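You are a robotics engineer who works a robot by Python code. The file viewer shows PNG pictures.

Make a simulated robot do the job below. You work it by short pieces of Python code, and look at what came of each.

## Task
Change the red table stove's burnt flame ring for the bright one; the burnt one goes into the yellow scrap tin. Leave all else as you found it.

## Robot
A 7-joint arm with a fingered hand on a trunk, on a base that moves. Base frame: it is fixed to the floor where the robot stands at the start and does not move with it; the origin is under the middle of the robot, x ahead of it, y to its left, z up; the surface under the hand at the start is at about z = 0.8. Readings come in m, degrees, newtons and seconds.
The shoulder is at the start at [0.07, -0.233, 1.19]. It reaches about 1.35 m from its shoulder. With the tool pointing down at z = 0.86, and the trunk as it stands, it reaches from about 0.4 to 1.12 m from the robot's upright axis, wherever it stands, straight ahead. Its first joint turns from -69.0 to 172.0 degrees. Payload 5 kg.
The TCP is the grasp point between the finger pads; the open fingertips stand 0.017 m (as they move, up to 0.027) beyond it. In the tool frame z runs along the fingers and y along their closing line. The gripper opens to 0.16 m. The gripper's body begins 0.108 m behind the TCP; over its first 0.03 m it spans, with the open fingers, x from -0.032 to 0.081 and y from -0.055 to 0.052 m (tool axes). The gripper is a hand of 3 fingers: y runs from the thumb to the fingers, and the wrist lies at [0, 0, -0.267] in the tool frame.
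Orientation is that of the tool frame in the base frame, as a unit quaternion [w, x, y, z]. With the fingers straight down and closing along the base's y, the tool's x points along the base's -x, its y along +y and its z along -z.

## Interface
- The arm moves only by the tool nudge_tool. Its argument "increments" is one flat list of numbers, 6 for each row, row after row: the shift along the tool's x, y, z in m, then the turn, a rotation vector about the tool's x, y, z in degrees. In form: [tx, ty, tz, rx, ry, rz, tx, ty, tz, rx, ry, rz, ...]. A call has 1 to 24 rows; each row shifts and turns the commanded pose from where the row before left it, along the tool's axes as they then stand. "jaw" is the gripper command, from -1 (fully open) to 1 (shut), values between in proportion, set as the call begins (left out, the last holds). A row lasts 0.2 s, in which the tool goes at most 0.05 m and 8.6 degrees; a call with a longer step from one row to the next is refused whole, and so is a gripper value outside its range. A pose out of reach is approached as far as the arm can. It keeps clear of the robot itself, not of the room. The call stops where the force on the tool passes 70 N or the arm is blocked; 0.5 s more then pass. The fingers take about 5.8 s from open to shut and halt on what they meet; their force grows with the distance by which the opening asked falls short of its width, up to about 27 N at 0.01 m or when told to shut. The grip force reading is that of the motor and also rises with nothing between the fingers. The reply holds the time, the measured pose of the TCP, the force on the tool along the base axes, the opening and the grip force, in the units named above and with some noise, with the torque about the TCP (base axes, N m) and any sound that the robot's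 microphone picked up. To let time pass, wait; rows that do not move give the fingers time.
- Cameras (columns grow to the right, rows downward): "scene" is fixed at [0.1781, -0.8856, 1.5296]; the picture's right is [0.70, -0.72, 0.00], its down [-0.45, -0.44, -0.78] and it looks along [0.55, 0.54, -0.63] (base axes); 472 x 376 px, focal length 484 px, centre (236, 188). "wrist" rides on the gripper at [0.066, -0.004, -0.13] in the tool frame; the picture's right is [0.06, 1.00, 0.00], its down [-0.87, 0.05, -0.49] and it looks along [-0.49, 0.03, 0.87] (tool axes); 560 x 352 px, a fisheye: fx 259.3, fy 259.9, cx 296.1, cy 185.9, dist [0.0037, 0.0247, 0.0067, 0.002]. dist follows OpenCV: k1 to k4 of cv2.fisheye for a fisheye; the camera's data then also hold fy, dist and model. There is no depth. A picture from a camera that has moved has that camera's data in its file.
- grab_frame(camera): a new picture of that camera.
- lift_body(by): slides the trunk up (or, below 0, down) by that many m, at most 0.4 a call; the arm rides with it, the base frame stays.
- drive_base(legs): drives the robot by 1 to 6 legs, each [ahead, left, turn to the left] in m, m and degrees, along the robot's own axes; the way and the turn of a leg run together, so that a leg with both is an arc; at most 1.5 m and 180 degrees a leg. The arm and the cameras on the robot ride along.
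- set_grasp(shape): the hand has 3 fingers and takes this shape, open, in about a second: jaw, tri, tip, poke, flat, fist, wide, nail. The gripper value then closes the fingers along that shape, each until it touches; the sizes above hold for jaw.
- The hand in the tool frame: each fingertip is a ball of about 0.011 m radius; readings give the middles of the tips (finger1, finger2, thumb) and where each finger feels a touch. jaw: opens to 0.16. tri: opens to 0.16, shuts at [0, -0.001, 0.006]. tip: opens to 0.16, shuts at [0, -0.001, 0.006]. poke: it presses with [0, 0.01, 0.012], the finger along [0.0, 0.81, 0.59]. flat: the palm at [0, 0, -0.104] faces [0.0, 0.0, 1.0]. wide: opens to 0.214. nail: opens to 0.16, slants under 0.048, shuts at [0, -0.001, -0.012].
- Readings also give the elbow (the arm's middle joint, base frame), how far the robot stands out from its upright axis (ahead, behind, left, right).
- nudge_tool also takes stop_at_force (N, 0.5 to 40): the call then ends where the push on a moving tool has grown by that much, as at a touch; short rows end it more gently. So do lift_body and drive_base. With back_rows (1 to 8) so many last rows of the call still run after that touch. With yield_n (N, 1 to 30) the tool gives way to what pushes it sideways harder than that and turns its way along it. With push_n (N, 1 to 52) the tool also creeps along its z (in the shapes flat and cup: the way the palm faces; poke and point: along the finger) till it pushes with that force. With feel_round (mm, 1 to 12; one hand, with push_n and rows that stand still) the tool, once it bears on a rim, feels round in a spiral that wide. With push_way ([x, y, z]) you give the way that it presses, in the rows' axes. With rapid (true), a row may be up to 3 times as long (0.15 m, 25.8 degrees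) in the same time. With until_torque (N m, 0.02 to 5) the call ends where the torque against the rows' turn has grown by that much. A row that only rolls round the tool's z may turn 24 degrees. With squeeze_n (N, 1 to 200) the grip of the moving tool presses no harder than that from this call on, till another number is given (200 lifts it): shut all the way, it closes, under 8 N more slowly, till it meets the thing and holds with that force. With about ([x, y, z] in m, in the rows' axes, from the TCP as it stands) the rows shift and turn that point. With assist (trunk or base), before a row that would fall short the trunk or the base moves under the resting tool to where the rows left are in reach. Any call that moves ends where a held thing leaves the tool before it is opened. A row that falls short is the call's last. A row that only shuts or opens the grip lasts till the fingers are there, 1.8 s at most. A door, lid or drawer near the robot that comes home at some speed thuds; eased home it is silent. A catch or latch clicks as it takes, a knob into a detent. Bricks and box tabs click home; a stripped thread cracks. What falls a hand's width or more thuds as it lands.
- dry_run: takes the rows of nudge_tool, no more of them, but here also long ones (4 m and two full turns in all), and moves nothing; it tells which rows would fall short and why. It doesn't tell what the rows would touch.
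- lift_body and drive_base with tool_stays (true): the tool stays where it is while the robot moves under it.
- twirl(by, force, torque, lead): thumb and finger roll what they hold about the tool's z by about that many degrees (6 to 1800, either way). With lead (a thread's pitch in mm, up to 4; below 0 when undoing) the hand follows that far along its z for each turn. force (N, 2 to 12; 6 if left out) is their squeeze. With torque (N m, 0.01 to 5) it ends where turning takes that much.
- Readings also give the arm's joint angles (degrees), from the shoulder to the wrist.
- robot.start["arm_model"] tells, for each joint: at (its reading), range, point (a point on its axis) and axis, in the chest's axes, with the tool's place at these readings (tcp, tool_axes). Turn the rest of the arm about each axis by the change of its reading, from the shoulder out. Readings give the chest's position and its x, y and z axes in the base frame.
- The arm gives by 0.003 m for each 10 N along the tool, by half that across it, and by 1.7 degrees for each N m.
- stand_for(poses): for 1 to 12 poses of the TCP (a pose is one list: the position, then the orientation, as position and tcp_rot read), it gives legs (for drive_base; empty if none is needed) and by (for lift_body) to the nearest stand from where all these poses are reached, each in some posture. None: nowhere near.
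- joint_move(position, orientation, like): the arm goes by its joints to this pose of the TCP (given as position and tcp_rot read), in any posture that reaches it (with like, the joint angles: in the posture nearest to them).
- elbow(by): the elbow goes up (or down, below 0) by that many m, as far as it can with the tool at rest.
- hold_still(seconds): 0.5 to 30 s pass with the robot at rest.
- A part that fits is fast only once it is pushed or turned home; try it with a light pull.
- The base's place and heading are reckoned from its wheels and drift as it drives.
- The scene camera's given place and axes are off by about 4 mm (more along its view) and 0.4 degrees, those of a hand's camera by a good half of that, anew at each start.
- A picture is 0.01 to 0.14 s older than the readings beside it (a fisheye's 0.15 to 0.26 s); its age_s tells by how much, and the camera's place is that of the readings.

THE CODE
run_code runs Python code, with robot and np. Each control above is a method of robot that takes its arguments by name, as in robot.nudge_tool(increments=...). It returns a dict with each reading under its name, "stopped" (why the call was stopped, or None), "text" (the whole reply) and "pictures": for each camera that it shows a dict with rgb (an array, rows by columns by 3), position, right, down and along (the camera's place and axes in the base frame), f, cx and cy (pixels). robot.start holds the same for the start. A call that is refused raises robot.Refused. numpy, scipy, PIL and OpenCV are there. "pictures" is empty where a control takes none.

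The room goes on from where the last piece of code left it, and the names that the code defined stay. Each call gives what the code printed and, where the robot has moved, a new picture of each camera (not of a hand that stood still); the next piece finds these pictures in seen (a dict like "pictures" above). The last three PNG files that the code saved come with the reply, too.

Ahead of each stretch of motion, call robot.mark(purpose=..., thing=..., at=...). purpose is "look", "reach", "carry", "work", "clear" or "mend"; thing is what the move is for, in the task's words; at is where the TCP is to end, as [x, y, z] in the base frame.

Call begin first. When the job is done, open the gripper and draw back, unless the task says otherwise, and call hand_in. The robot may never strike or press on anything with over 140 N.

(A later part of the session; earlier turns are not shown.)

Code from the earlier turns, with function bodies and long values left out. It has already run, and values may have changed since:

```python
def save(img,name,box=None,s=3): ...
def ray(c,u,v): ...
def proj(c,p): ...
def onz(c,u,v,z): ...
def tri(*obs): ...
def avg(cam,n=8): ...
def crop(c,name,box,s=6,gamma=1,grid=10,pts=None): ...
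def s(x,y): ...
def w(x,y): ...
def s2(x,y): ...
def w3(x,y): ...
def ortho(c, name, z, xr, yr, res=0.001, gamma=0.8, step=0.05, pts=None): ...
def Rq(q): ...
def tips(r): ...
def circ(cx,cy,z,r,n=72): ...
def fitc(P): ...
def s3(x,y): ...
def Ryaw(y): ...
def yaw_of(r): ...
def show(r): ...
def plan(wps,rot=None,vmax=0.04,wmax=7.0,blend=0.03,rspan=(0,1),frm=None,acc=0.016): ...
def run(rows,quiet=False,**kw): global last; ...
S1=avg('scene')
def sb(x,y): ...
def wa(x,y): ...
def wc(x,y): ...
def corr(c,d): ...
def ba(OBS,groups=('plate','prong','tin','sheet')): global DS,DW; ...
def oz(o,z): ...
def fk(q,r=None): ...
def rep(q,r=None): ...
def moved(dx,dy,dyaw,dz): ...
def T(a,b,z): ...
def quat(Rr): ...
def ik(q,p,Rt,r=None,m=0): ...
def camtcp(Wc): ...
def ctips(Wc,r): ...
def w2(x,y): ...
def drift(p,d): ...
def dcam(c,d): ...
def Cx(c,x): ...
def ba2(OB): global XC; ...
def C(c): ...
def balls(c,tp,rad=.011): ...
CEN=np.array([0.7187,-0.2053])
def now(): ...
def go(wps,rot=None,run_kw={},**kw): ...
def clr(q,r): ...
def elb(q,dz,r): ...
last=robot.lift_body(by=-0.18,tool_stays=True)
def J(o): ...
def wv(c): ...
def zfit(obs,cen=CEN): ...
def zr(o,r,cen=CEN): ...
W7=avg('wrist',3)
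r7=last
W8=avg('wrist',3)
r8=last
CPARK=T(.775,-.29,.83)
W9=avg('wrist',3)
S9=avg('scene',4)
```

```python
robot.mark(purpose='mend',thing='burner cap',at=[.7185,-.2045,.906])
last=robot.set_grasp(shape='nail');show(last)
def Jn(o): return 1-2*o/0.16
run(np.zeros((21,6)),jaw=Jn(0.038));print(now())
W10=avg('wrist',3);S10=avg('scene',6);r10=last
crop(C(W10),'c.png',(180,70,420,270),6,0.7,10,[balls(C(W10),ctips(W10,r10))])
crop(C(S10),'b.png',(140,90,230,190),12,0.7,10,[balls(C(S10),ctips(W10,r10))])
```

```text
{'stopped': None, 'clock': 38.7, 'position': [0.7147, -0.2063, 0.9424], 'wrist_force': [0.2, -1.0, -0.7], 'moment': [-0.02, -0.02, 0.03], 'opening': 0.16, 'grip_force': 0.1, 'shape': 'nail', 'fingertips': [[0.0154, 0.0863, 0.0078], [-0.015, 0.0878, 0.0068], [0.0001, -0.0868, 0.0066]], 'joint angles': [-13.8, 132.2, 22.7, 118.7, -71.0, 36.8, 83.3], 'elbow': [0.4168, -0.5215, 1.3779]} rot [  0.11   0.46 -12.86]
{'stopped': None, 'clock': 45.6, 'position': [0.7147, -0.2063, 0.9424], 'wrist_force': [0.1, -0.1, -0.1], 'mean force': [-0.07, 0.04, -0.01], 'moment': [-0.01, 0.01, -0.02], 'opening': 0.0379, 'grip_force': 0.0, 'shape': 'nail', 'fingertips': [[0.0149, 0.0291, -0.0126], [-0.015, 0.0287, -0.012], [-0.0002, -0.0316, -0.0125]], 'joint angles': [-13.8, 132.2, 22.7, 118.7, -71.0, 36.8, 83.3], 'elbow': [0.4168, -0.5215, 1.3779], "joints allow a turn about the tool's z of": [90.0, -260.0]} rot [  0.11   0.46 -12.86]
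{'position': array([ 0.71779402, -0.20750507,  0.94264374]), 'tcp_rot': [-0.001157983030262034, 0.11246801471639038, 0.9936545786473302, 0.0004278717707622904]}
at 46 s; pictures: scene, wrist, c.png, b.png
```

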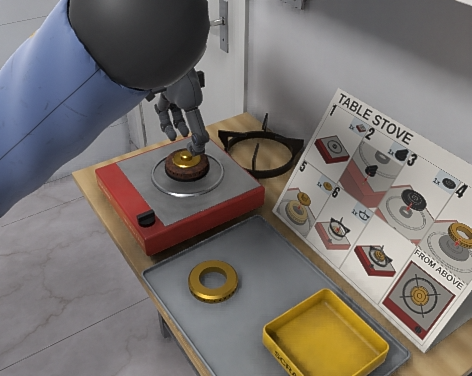

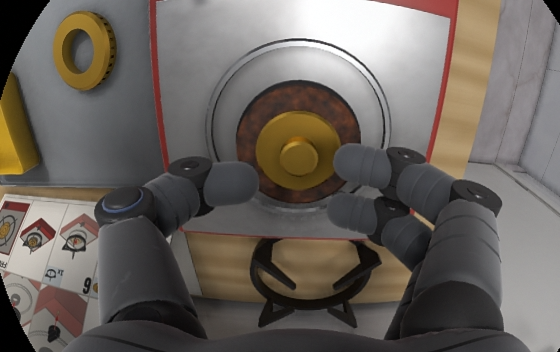

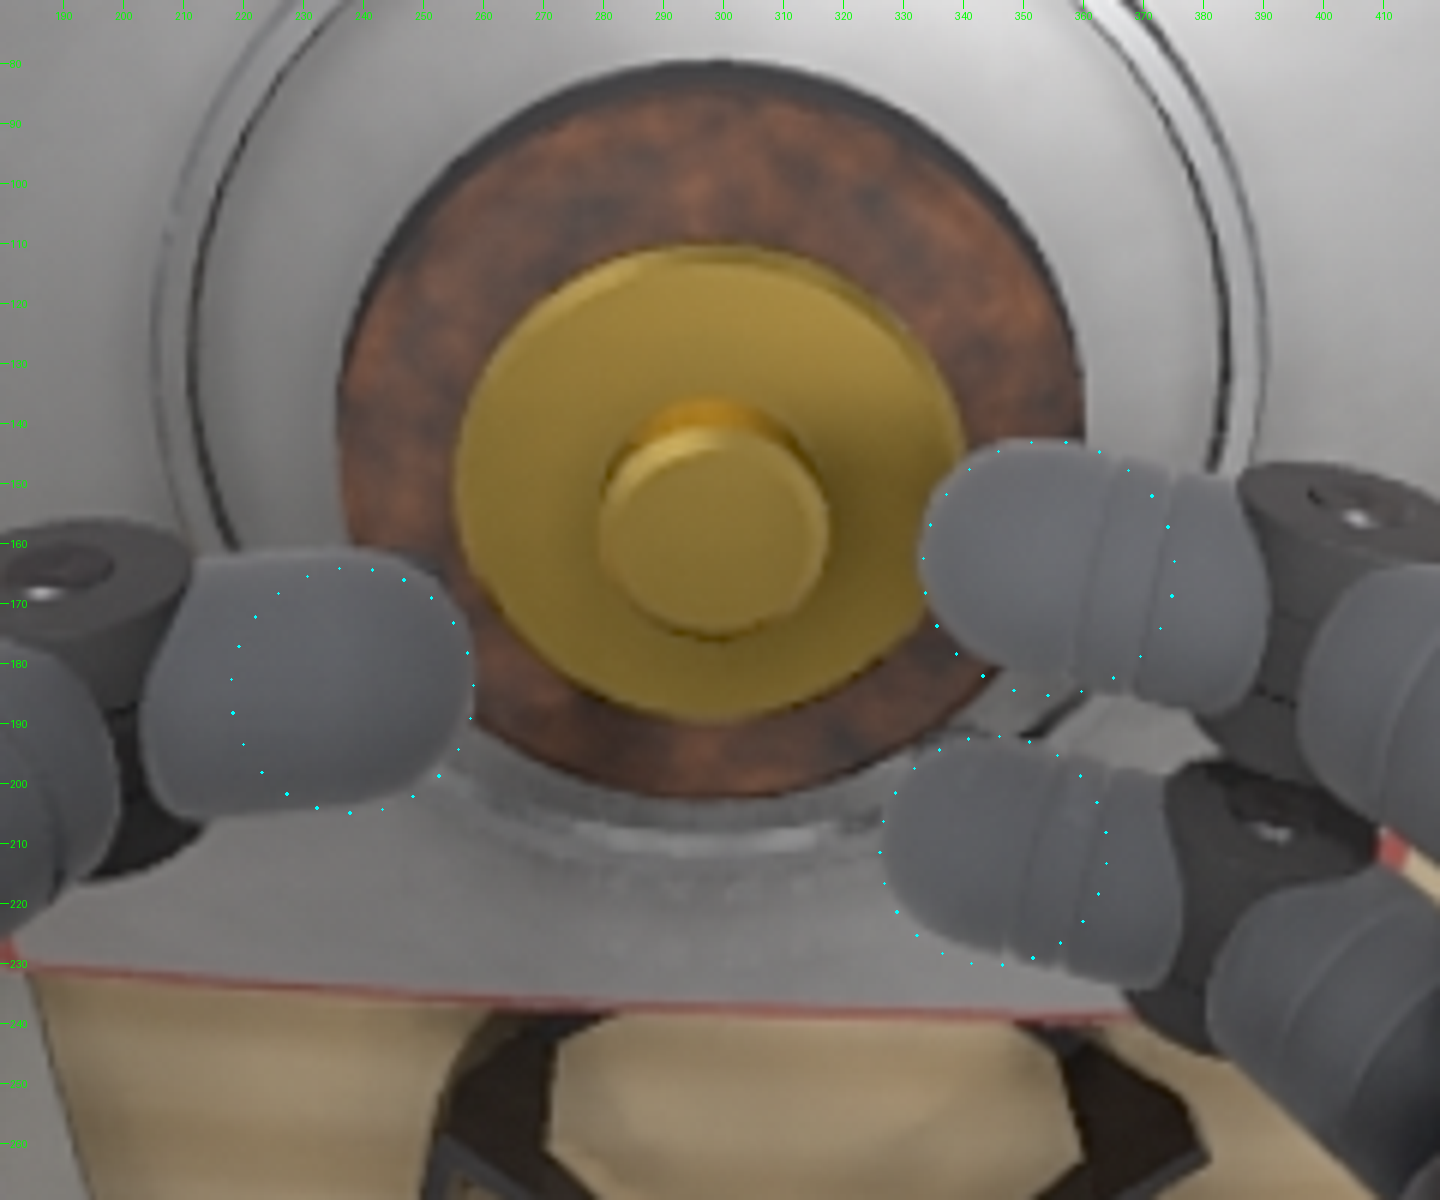

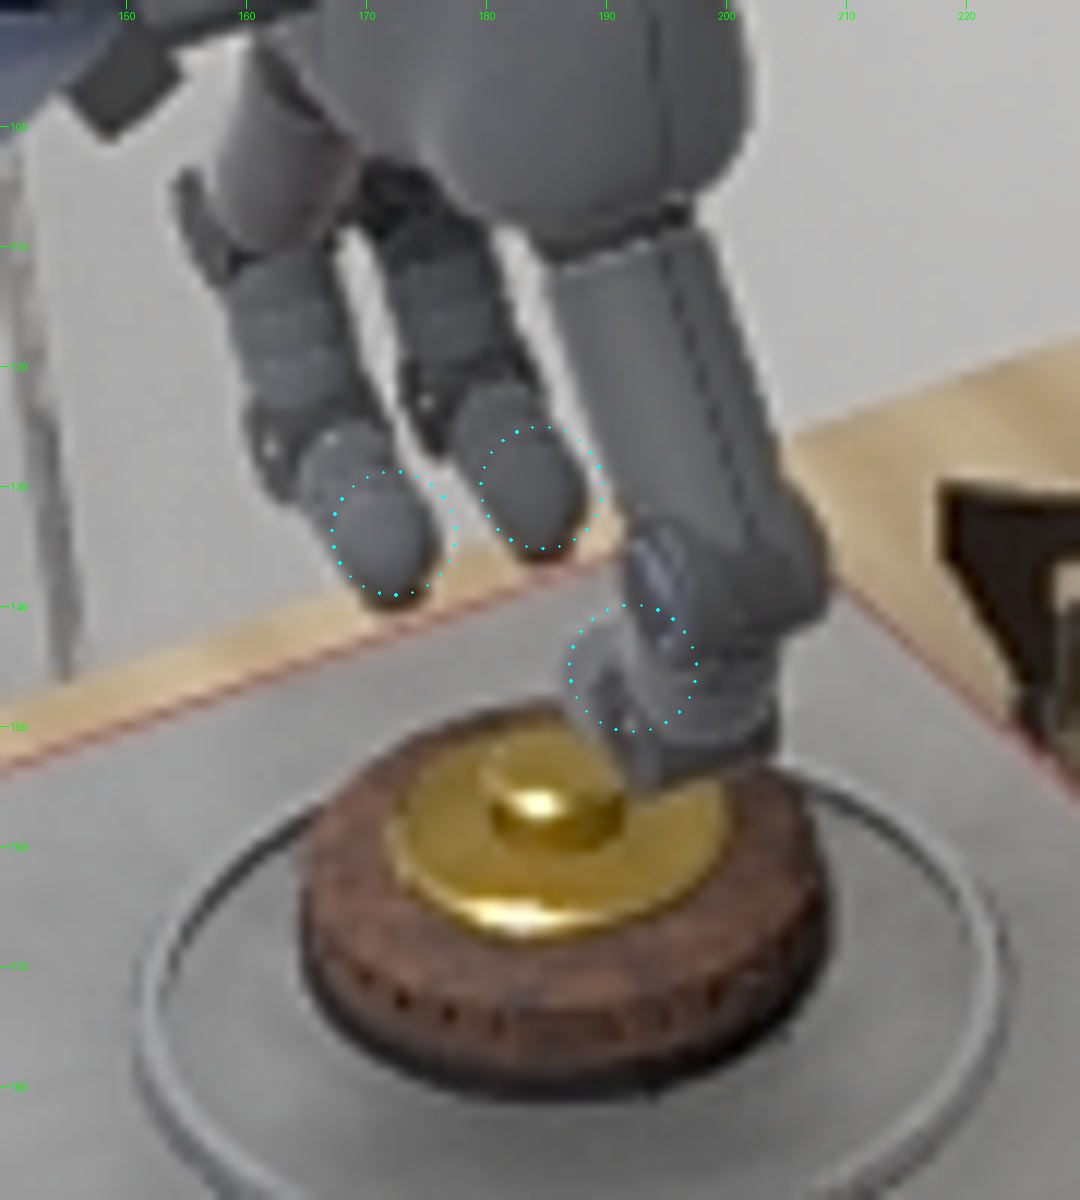

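```python
go([[.7183,-.2080,.909]],-12.7,dict(jaw=Jn(0.031)),vmax=0.01,acc=0.005)
run(np.zeros((8,6)),push_n=4);print(now())
W11=avg('wrist',3);S11=avg('scene',4);r11=last
crop(C(W11),'c.png',(200,90,400,270),6,0.7,10,[balls(C(W11),ctips(W11,r11))])
crop(C(S11),'b.png',(150,120,230,190),12,0.7,10)
```

```text
{'stopped': None, 'clock': 47.1, 'position': [0.717, -0.2074, 0.908], 'wrist_force': [0.3, 0.3, 0.2], 'moment': [0.03, 0.0, -0.03], 'opening': 0.0305, 'grip_force': 0.0, 'shape': 'nail', 'fingertips': [[0.0153, 0.0257, -0.0125], [-0.0152, 0.0266, -0.0123], [-0.0001, -0.027, -0.013]], 'joint angles': [-15.9, 130.9, 22.1, 120.2, -69.1, 33.7, 84.9], 'elbow': [0.4288, -0.5292, 1.3653], "joints allow a turn about the tool's z of": [90.0, -260.0]} rot [  0.11   0.46 -12.97]
  cam tcp [ 0.7175 -0.2072  0.9087] [ -0.01   0.15 -12.89]
{'stopped': None, 'clock': 48.9, 'position': [0.7164, -0.206, 0.9042], 'wrist_force': [0.3, 1.4, 3.6], 'mean force': [0.0, 0.3, 1.84], 'moment': [0.09, 0.01, -0.01], 'opening': 0.0311, 'grip_force': 0.1, 'shape': 'nail', 'fingertips': [[0.0153, 0.0257, -0.0125], [-0.0152, 0.0266, -0.0123], [-0.0001, -0.027, -0.013]], 'touch': [[0.0111, 0.0196, -0.0012], [-0.018, 0.0197, -0.0026], [0.0003, -0.0262, -0.002]], 'joint angles': [-16.2, 130.6, 22.0, 120.4, -68.8, 33.2, 85.0], 'elbow': [0.4324, -0.5294, 1.3592], "joints allow a turn about the tool's z of": [90.0, -260.0]} rot [  0.34   0.34 -12.86]
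{'position': array([ 0.71793785, -0.20641371,  0.90424258]), 'tcp_rot': [-0.0011144503825816746, 0.11256049432226357, 0.9936429519576225, 0.0016053483155855728]}
at 49 s; pictures: scene, wrist, c.png, b.png
```

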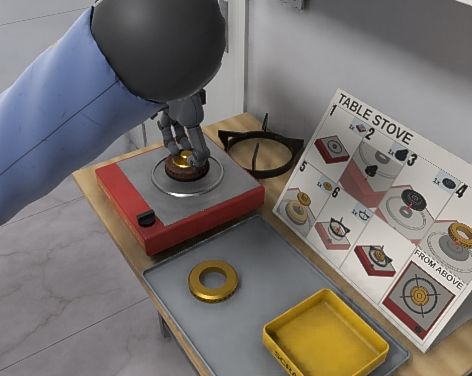

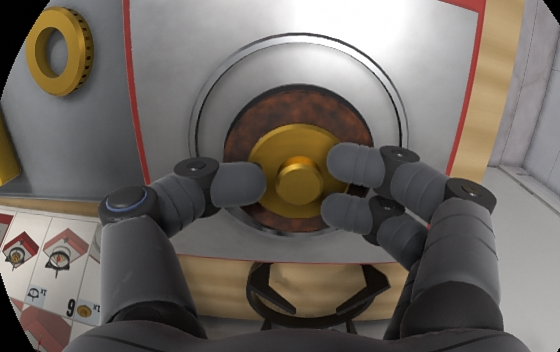

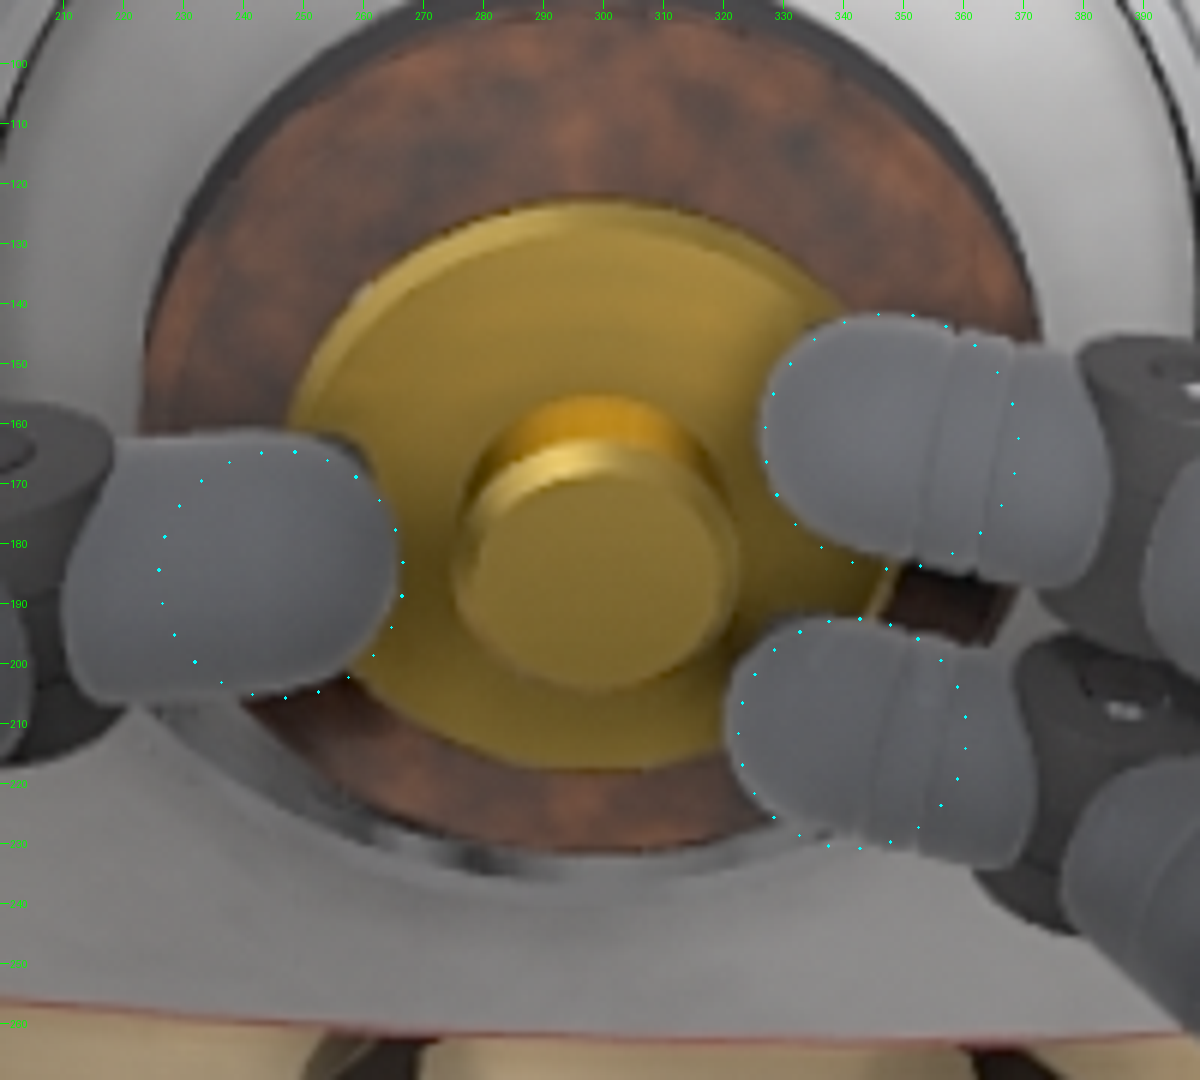

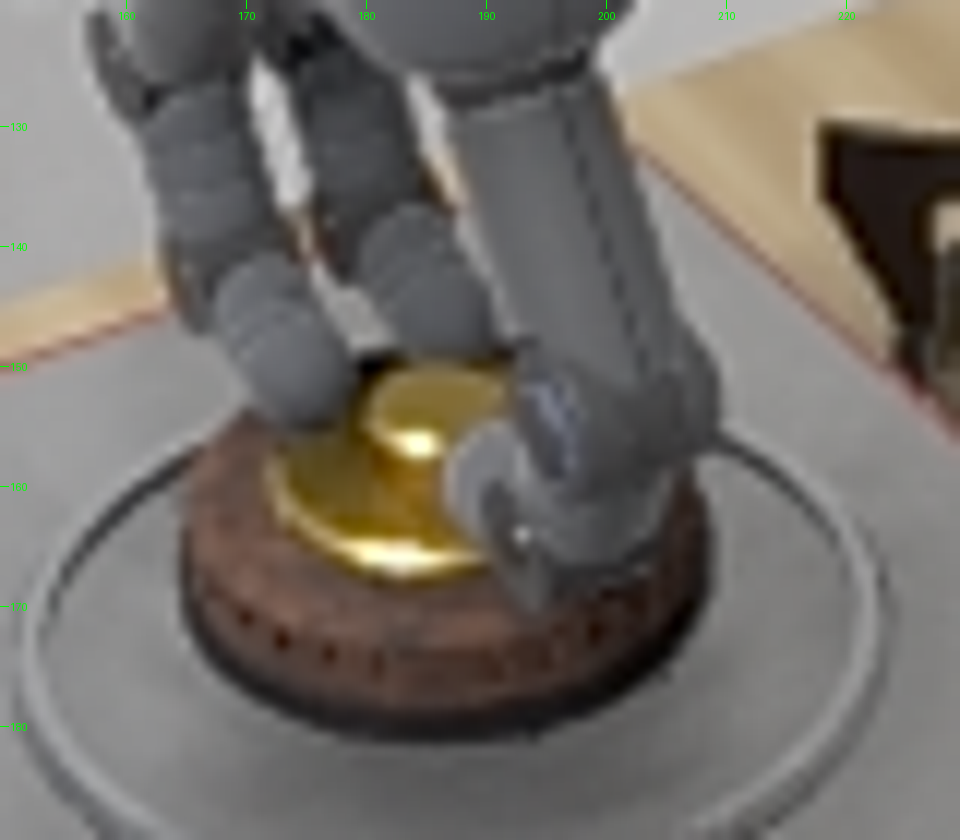

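```python
run([[0,-0.001,0,0,0,0]]+[[0]*6]*7,jaw=1,squeeze_n=15,push_n=5);print(now())
W12=avg('wrist',3);S12=avg('scene',4);r12=last;G_CAP=now()
crop(C(W12),'c.png',(200,90,400,270),6,0.7,10,[balls(C(W12),ctips(W12,r12))])
print(fitc(last['fingertips']),fitc(last['touch']) if None not in last['touch'] else '')
```

```text
{'stopped': None, 'clock': 50.7, 'position': [0.7166, -0.2072, 0.9034], 'wrist_force': [0.4, 1.8, 6.1], 'mean force': [0.38, 1.65, 4.22], 'moment': [0.13, -0.05, 0.0], 'opening': 0.0178, 'grip_force': 15.2, 'shape': 'nail', 'fingertips': [[0.0153, 0.0176, -0.013], [-0.0145, 0.019, -0.0131], [0.0005, -0.02, -0.0143]], 'touch': [[0.0105, 0.0118, -0.0038], [-0.0108, 0.0137, -0.0046], [-0.0008, -0.0113, -0.0121]], 'joint angles': [-16.1, 130.4, 21.9, 120.5, -68.7, 33.0, 85.1], 'elbow': [0.4327, -0.5289, 1.3599], "joints allow a turn about the tool's z of": [90.0, -260.0]} rot [  0.46   0.23 -12.86]
{'position': array([ 0.71811489, -0.20715386,  0.90332008]), 'tcp_rot': [0.0002619286802515501, 0.11289303972838592, 0.9936038385961175, 0.0025504708020413144]}
[-0.0004  0.0021  0.0221  0.    ] [-0.001   0.0031  0.0144  0.    ]
at 51 s; pictures: scene, wrist, c.png
```

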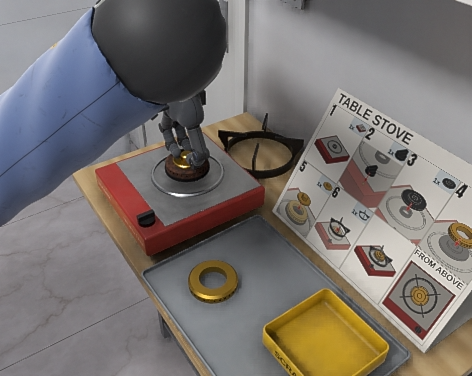

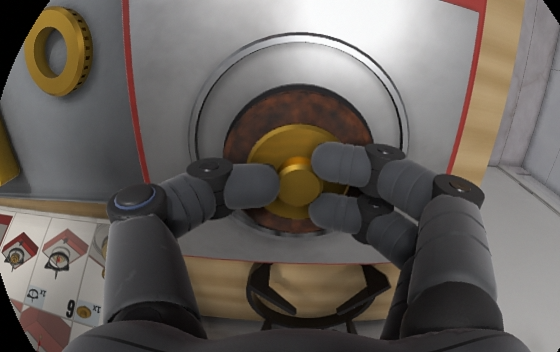

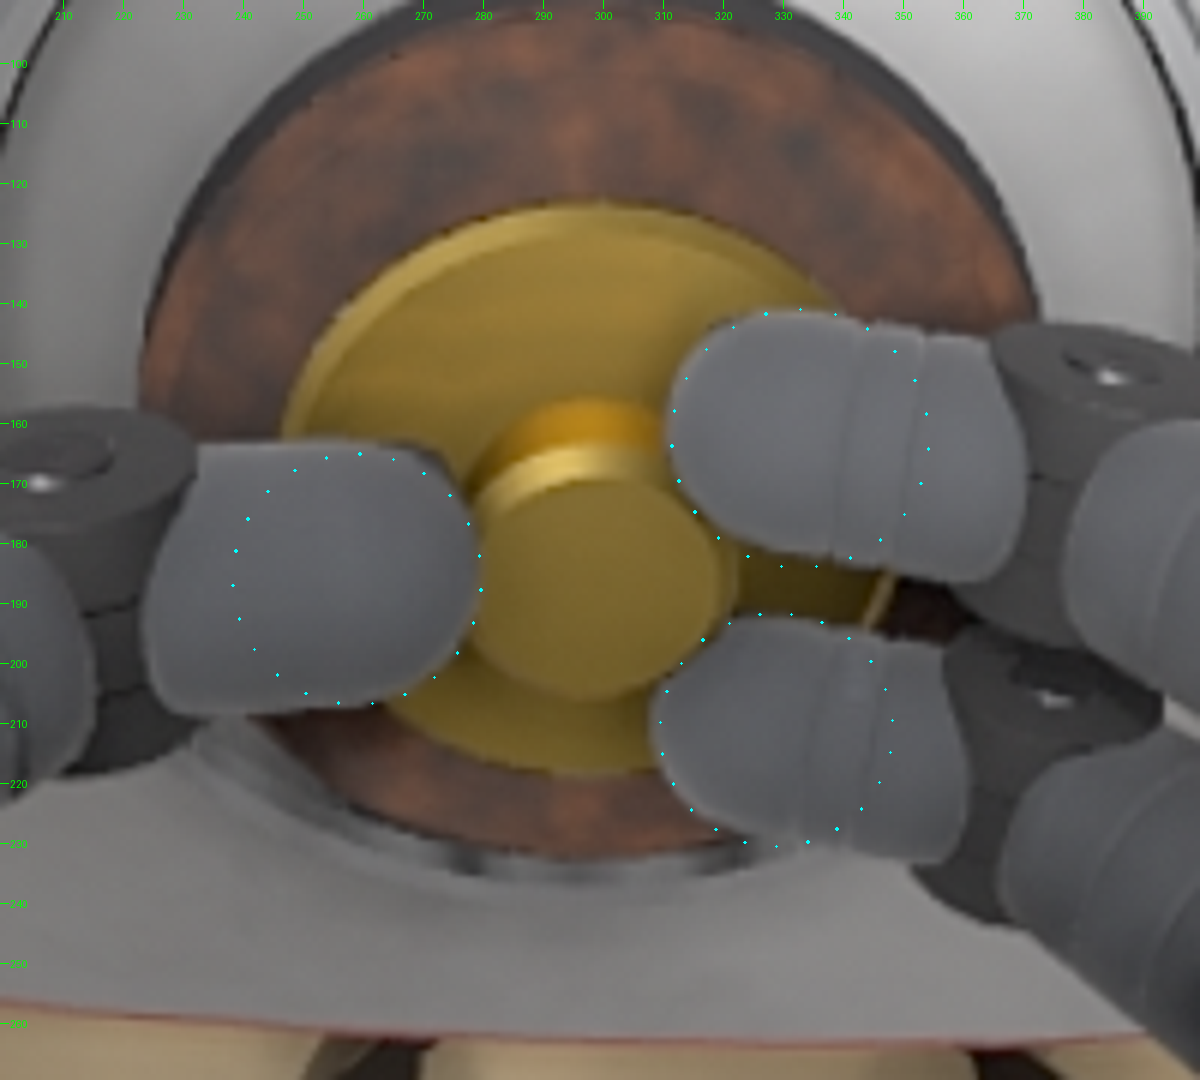

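```python
robot.mark(purpose='carry',thing='burner cap',at=CPARK.round(4).tolist())
run([[0,0,-d,0,0,0] for d in (.002,.003,.004,.005,.005,.005,.004)]);print(now())
W13=avg('wrist',3);S13=avg('scene',6);r13=last
crop(C(W13),'c.png',(200,70,400,250),6,0.7,10)
crop(C(S13),'b.png',(150,105,230,190),12,0.7,10)
```

```text
{'stopped': None, 'clock': 52.5, 'position': [0.718, -0.2084, 0.9298], 'wrist_force': [0.4, -0.2, -1.2], 'moment': [0.03, 0.01, 0.0], 'opening': 0.0165, 'grip_force': 15.6, 'shape': 'nail', 'fingertips': [[0.0156, 0.0188, -0.0116], [-0.0143, 0.0189, -0.0125], [0.0005, -0.02, -0.0143]], 'touch': [[0.0088, 0.0106, -0.0048], [-0.0087, 0.0118, -0.0051], [-0.001, -0.0118, -0.0103]], 'joint angles': [-14.5, 131.7, 22.1, 119.2, -70.1, 35.6, 83.7], 'elbow': [0.4228, -0.5257, 1.3726], "joints allow a turn about the tool's z of": [90.0, -260.0]} rot [  0.23   0.34 -12.97]
{'position': array([ 0.71845533, -0.20956255,  0.92863842]), 'tcp_rot': [0.0002926461713944639, 0.11265358550817224, 0.9936342777143342, 7.862241727125964e-05]}
at 52 s; pictures: scene, wrist, c.png, b.png
```

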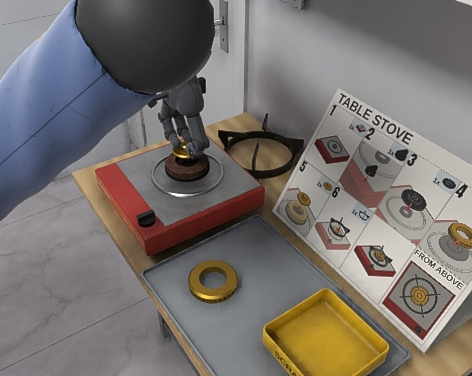

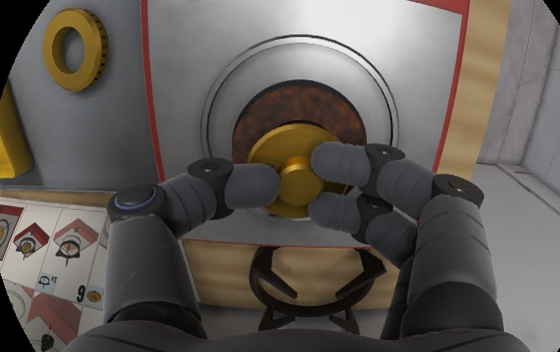

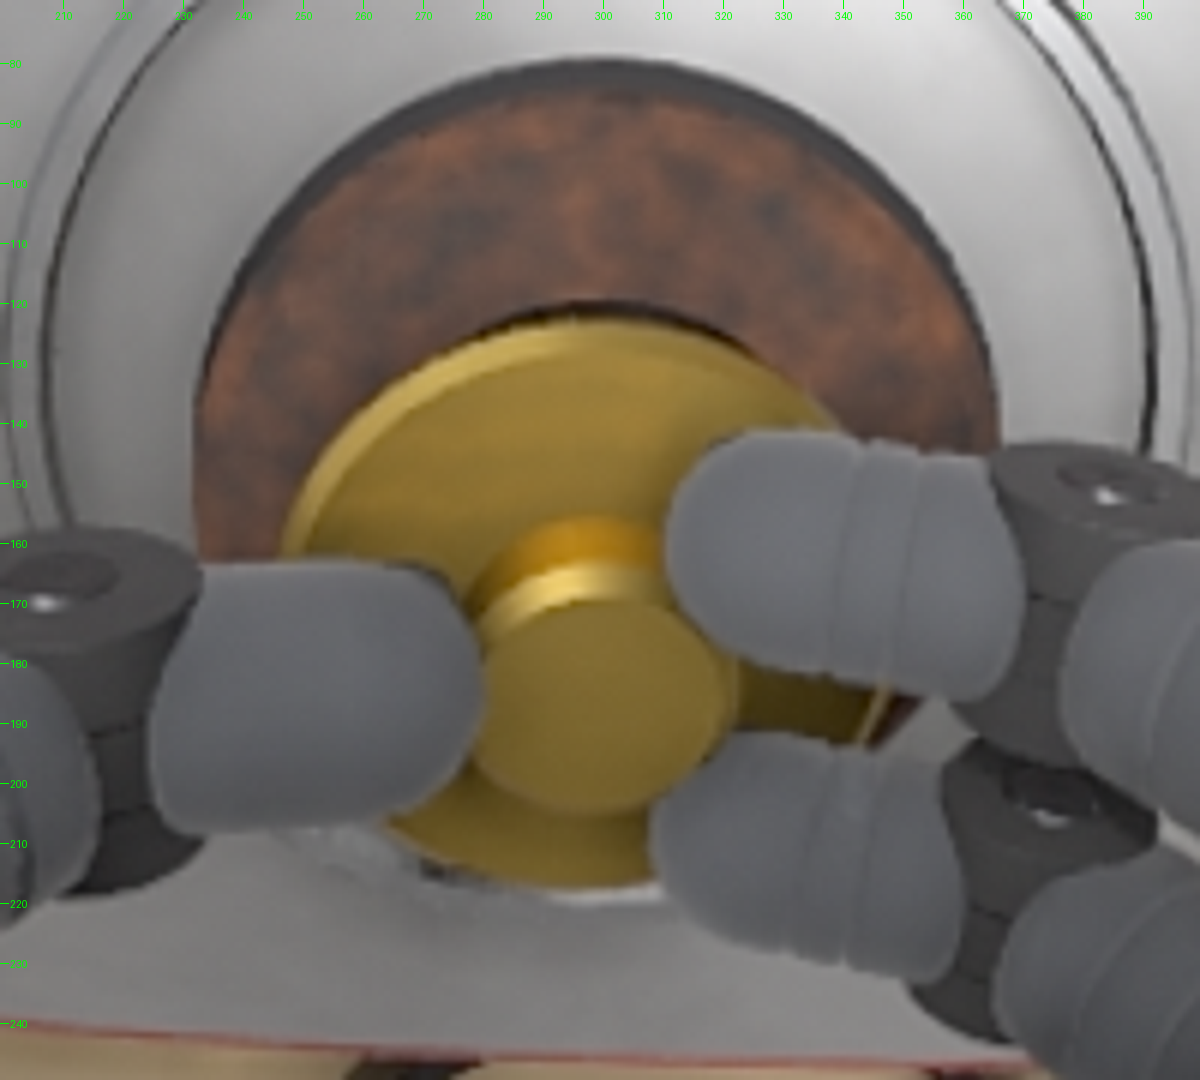

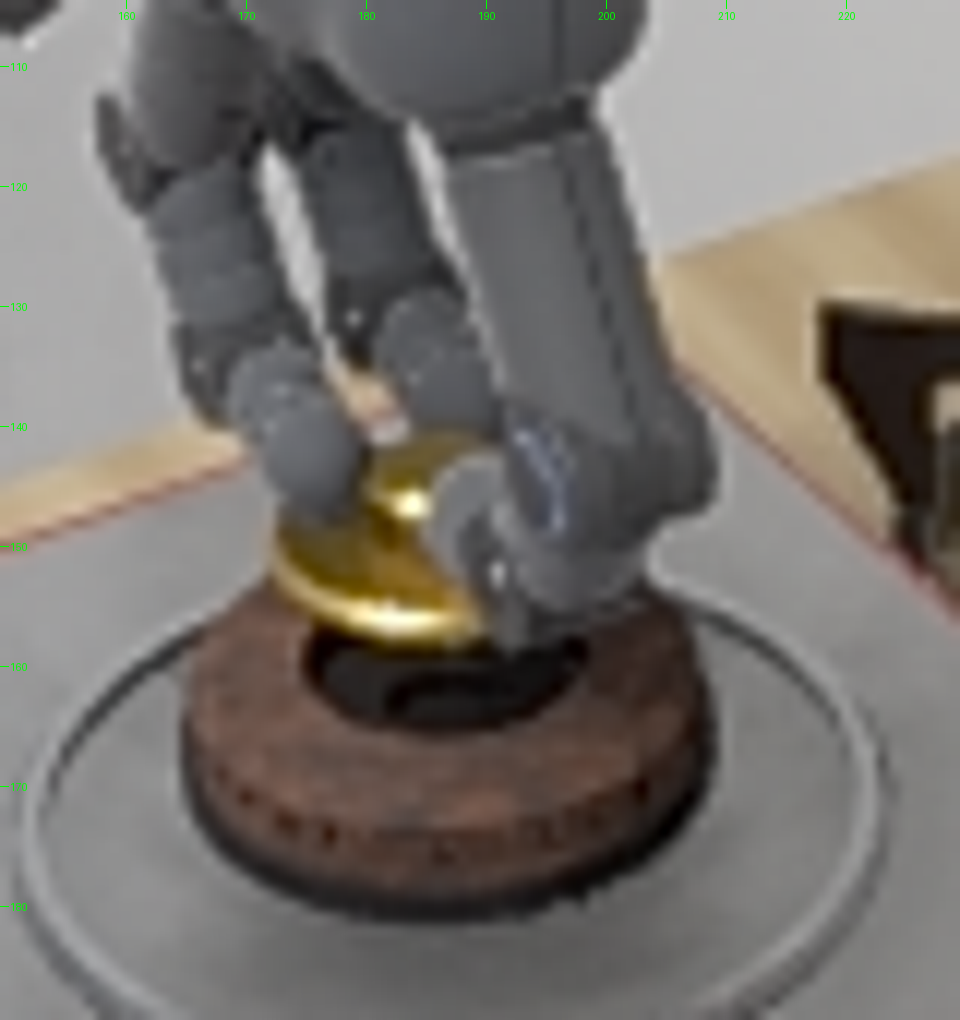

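```python
n=now()['position']
go([n+[0,0,.018],T(.77,-.20,.94),T(.775,-.29,.90),T(.775,-.29,.835)],-12.7,vmax=0.025,acc=0.007,blend=[.009,.04,.035])
S14=avg('scene',6);W14=avg('wrist',3);r14=last
run([[0,0,.003,0,0,0]]*12,stop_at_force=2.0);print(now())
W15=avg('wrist',3);S15=avg('scene',6);r15=last
crop(C(W15),'c.png',(200,70,400,250),6,0.7,10)
crop(C(S14),'a.png',(155,135,220,190),16,0.5,10)
crop(C(S15),'b.png',(220,190,310,270),10,0.7,10)
```

```text
{'stopped': None, 'clock': 56.3, 'position': [0.6927, -0.4501, 0.834], 'wrist_force': [0.5, 0.4, -0.5], 'moment': [0.01, 0.03, -0.02], 'opening': 0.0155, 'grip_force': 15.0, 'shape': 'nail', 'fingertips': [[0.0146, 0.0171, -0.012], [-0.0153, 0.0175, -0.012], [0.0005, -0.02, -0.0143]], 'touch': [[0.009, 0.0106, -0.0047], [-0.0091, 0.0125, -0.0032], [-0.0008, -0.0115, -0.0113]], 'joint angles': [8.1, 125.4, -17.4, 118.2, -65.8, 26.9, 60.0], 'elbow': [0.3159, -0.6251, 1.3323], "joints allow a turn about the tool's z of": [110.0, -240.0]} rot [  0.11   0.11 -12.52]
  cam tcp [ 0.6938 -0.4515  0.8344] [  0.11  -0.12 -12.42]
{'stopped': "stopped in row 5: the force on the tool changed by as much as was asked; the commanded pose now lies on the row's line, as far along as the tool got", 'clock': 57.9, 'position': [0.6915, -0.4525, 0.8237], 'wrist_force': [-0.4, 0.2, -0.2], 'moment': [0.0, 0.01, 0.0], 'opening': 0.0155, 'grip_force': 15.2, 'shape': 'nail', 'fingertips': [[0.0146, 0.0171, -0.012], [-0.0153, 0.0175, -0.012], [0.0005, -0.02, -0.0143]], 'touch': [[0.0097, 0.0103, -0.004], [-0.0084, 0.011, -0.0045], [-0.0011, -0.0119, -0.0109]], 'joint angles': [7.9, 125.1, -18.1, 118.6, -64.9, 26.0, 60.3], 'elbow': [0.3147, -0.6296, 1.3244], "joints allow a turn about the tool's z of": [110.0, -240.0], 'stopped in row 5': "the force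 on the tool changed by as much as was asked; the commanded pose now lies on the row's line, as far along as the tool got"} rot [  0.23   0.11 -12.52]
{'position': array([ 0.69450689, -0.45246582,  0.82399705]), 'tcp_rot': [0.0015247433100975775, 0.1077107438414428, 0.9941804405769847, 0.0011499535267746087]}
at 58 s; pictures: scene, wrist, c.png, a.png, b.png
```

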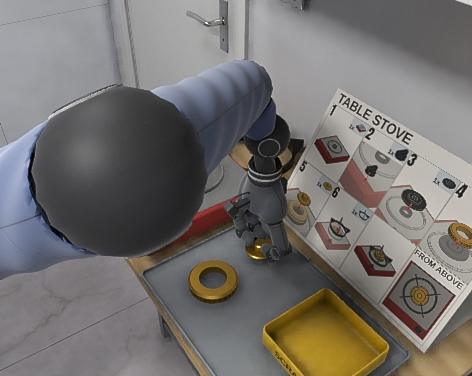

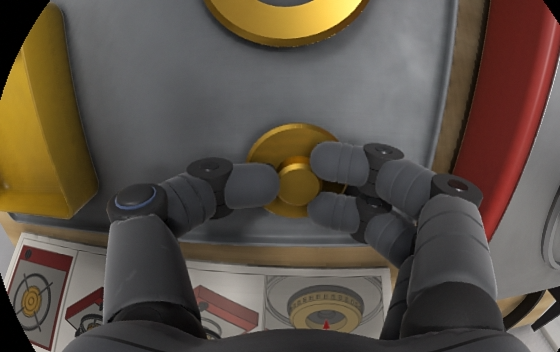

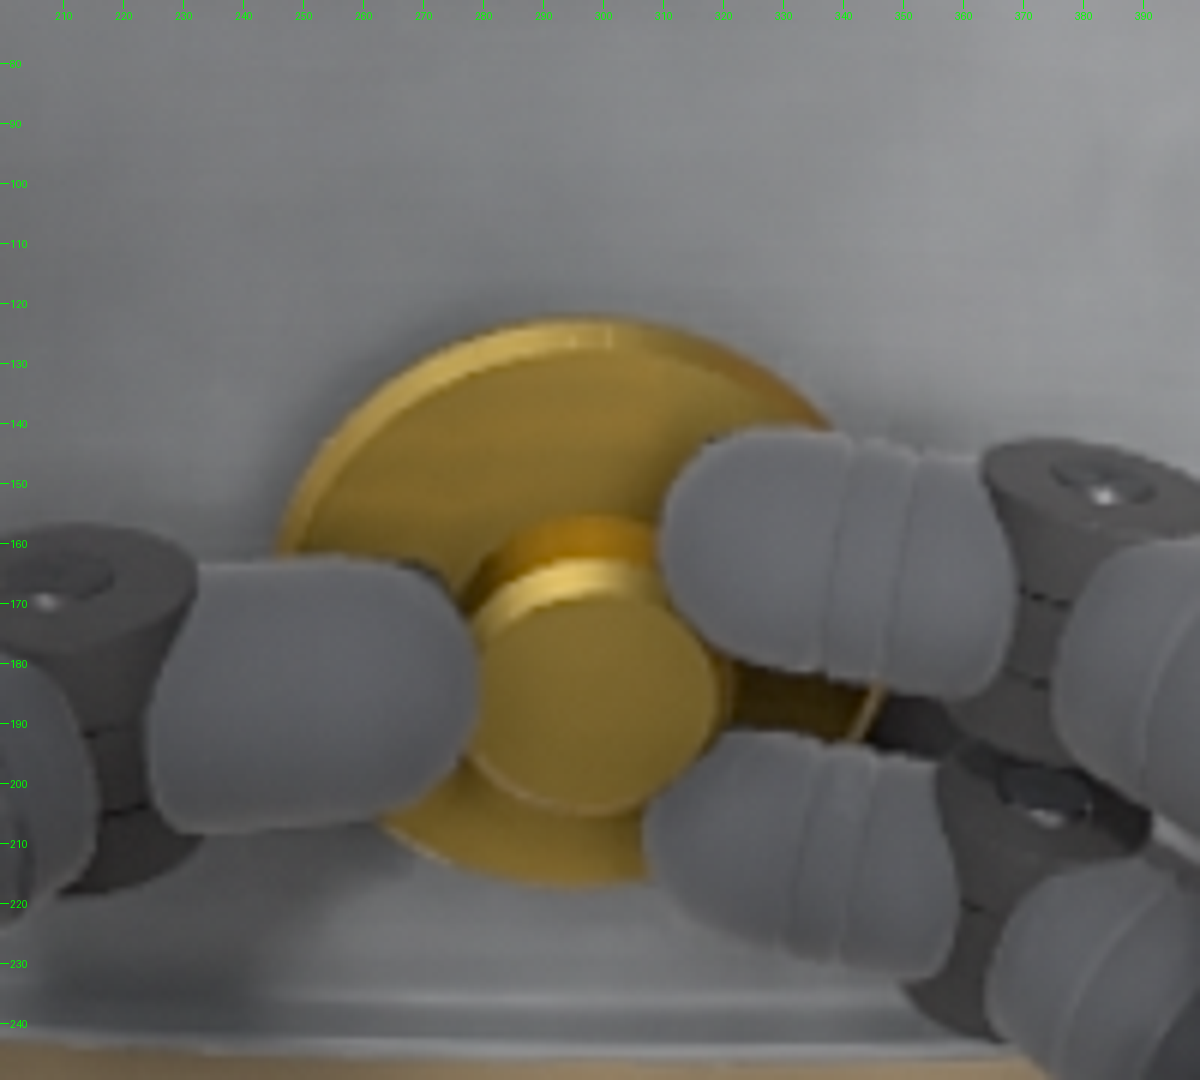

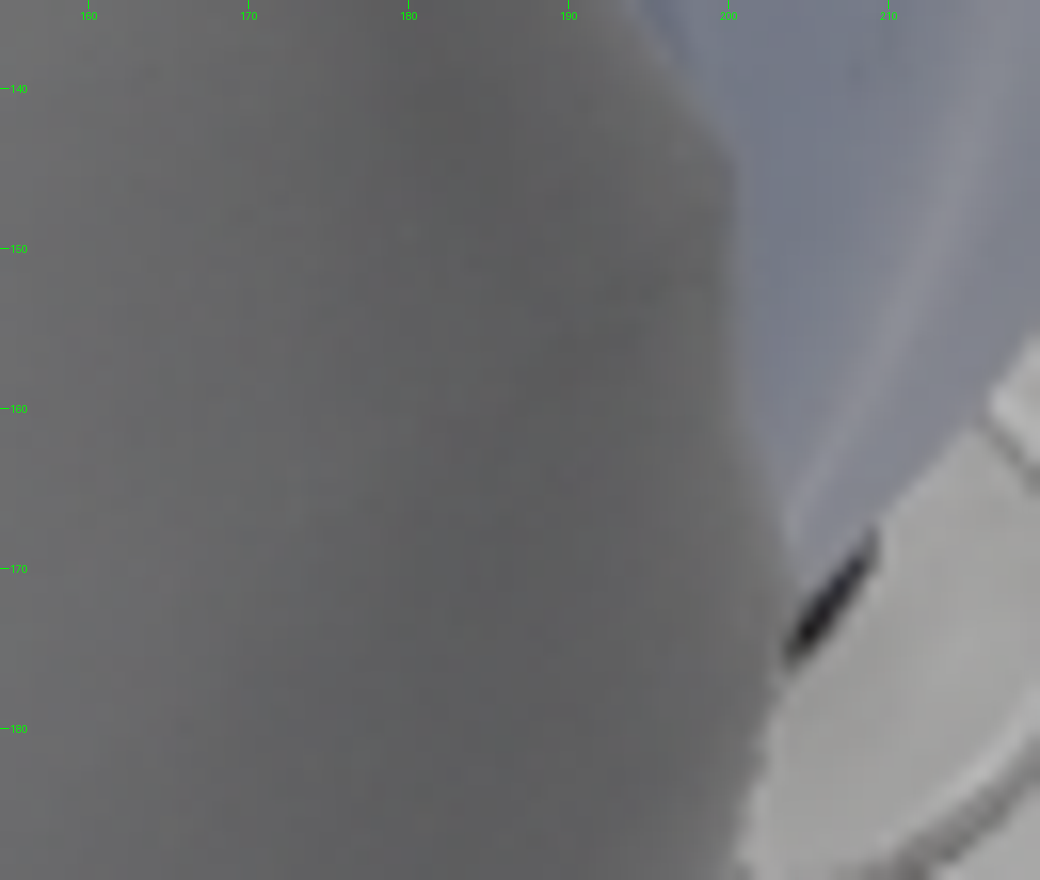

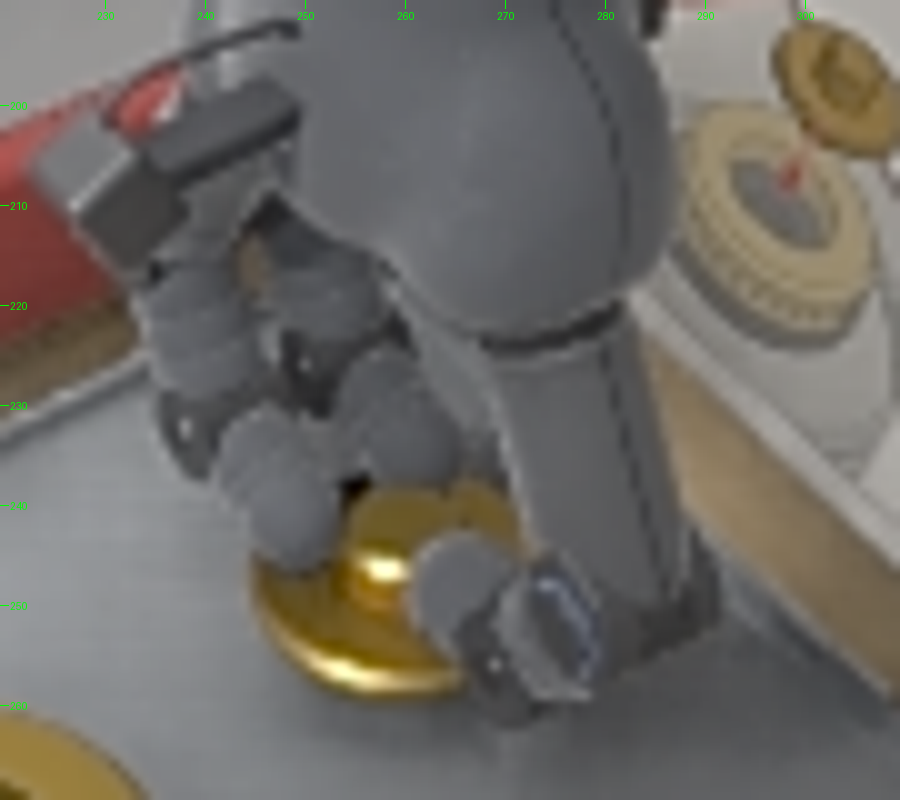

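```python
last=robot.hold_still(seconds=0.6);show(last)
crop(C(S13),'a.png',(168,145,204,175),28,0.4,10,[circ(*CEN,.899,.0266),circ(*CEN,.89,.012,24)])
crop(S1,'b.png',(380,180,472,275),12,0.7,10)
crop(W15,'c.png',(250,260,400,345),8,0.7,10)
```

```text
{'stopped': None, 'clock': 58.5, 'position': [0.6915, -0.4525, 0.8237], 'wrist_force': [-0.6, 0.9, -0.9], 'mean force': [0.33, -0.08, 0.4], 'moment': [0.02, -0.03, -0.02], 'opening': 0.0155, 'grip_force': 15.2, 'shape': 'nail', 'fingertips': [[0.0146, 0.0171, -0.012], [-0.0153, 0.0175, -0.012], [0.0005, -0.02, -0.0143]], 'touch': [[0.0093, 0.0099, -0.0041], [-0.0093, 0.0106, -0.0039], [-0.0011, -0.0115, -0.011]], 'joint angles': [7.9, 125.1, -18.1, 118.6, -64.9, 26.0, 60.3], 'elbow': [0.3147, -0.6296, 1.3244]} rot [  0.23   0.11 -12.52]
at 58 s; pictures: scene, wrist, a.png, b.png, c.png
```

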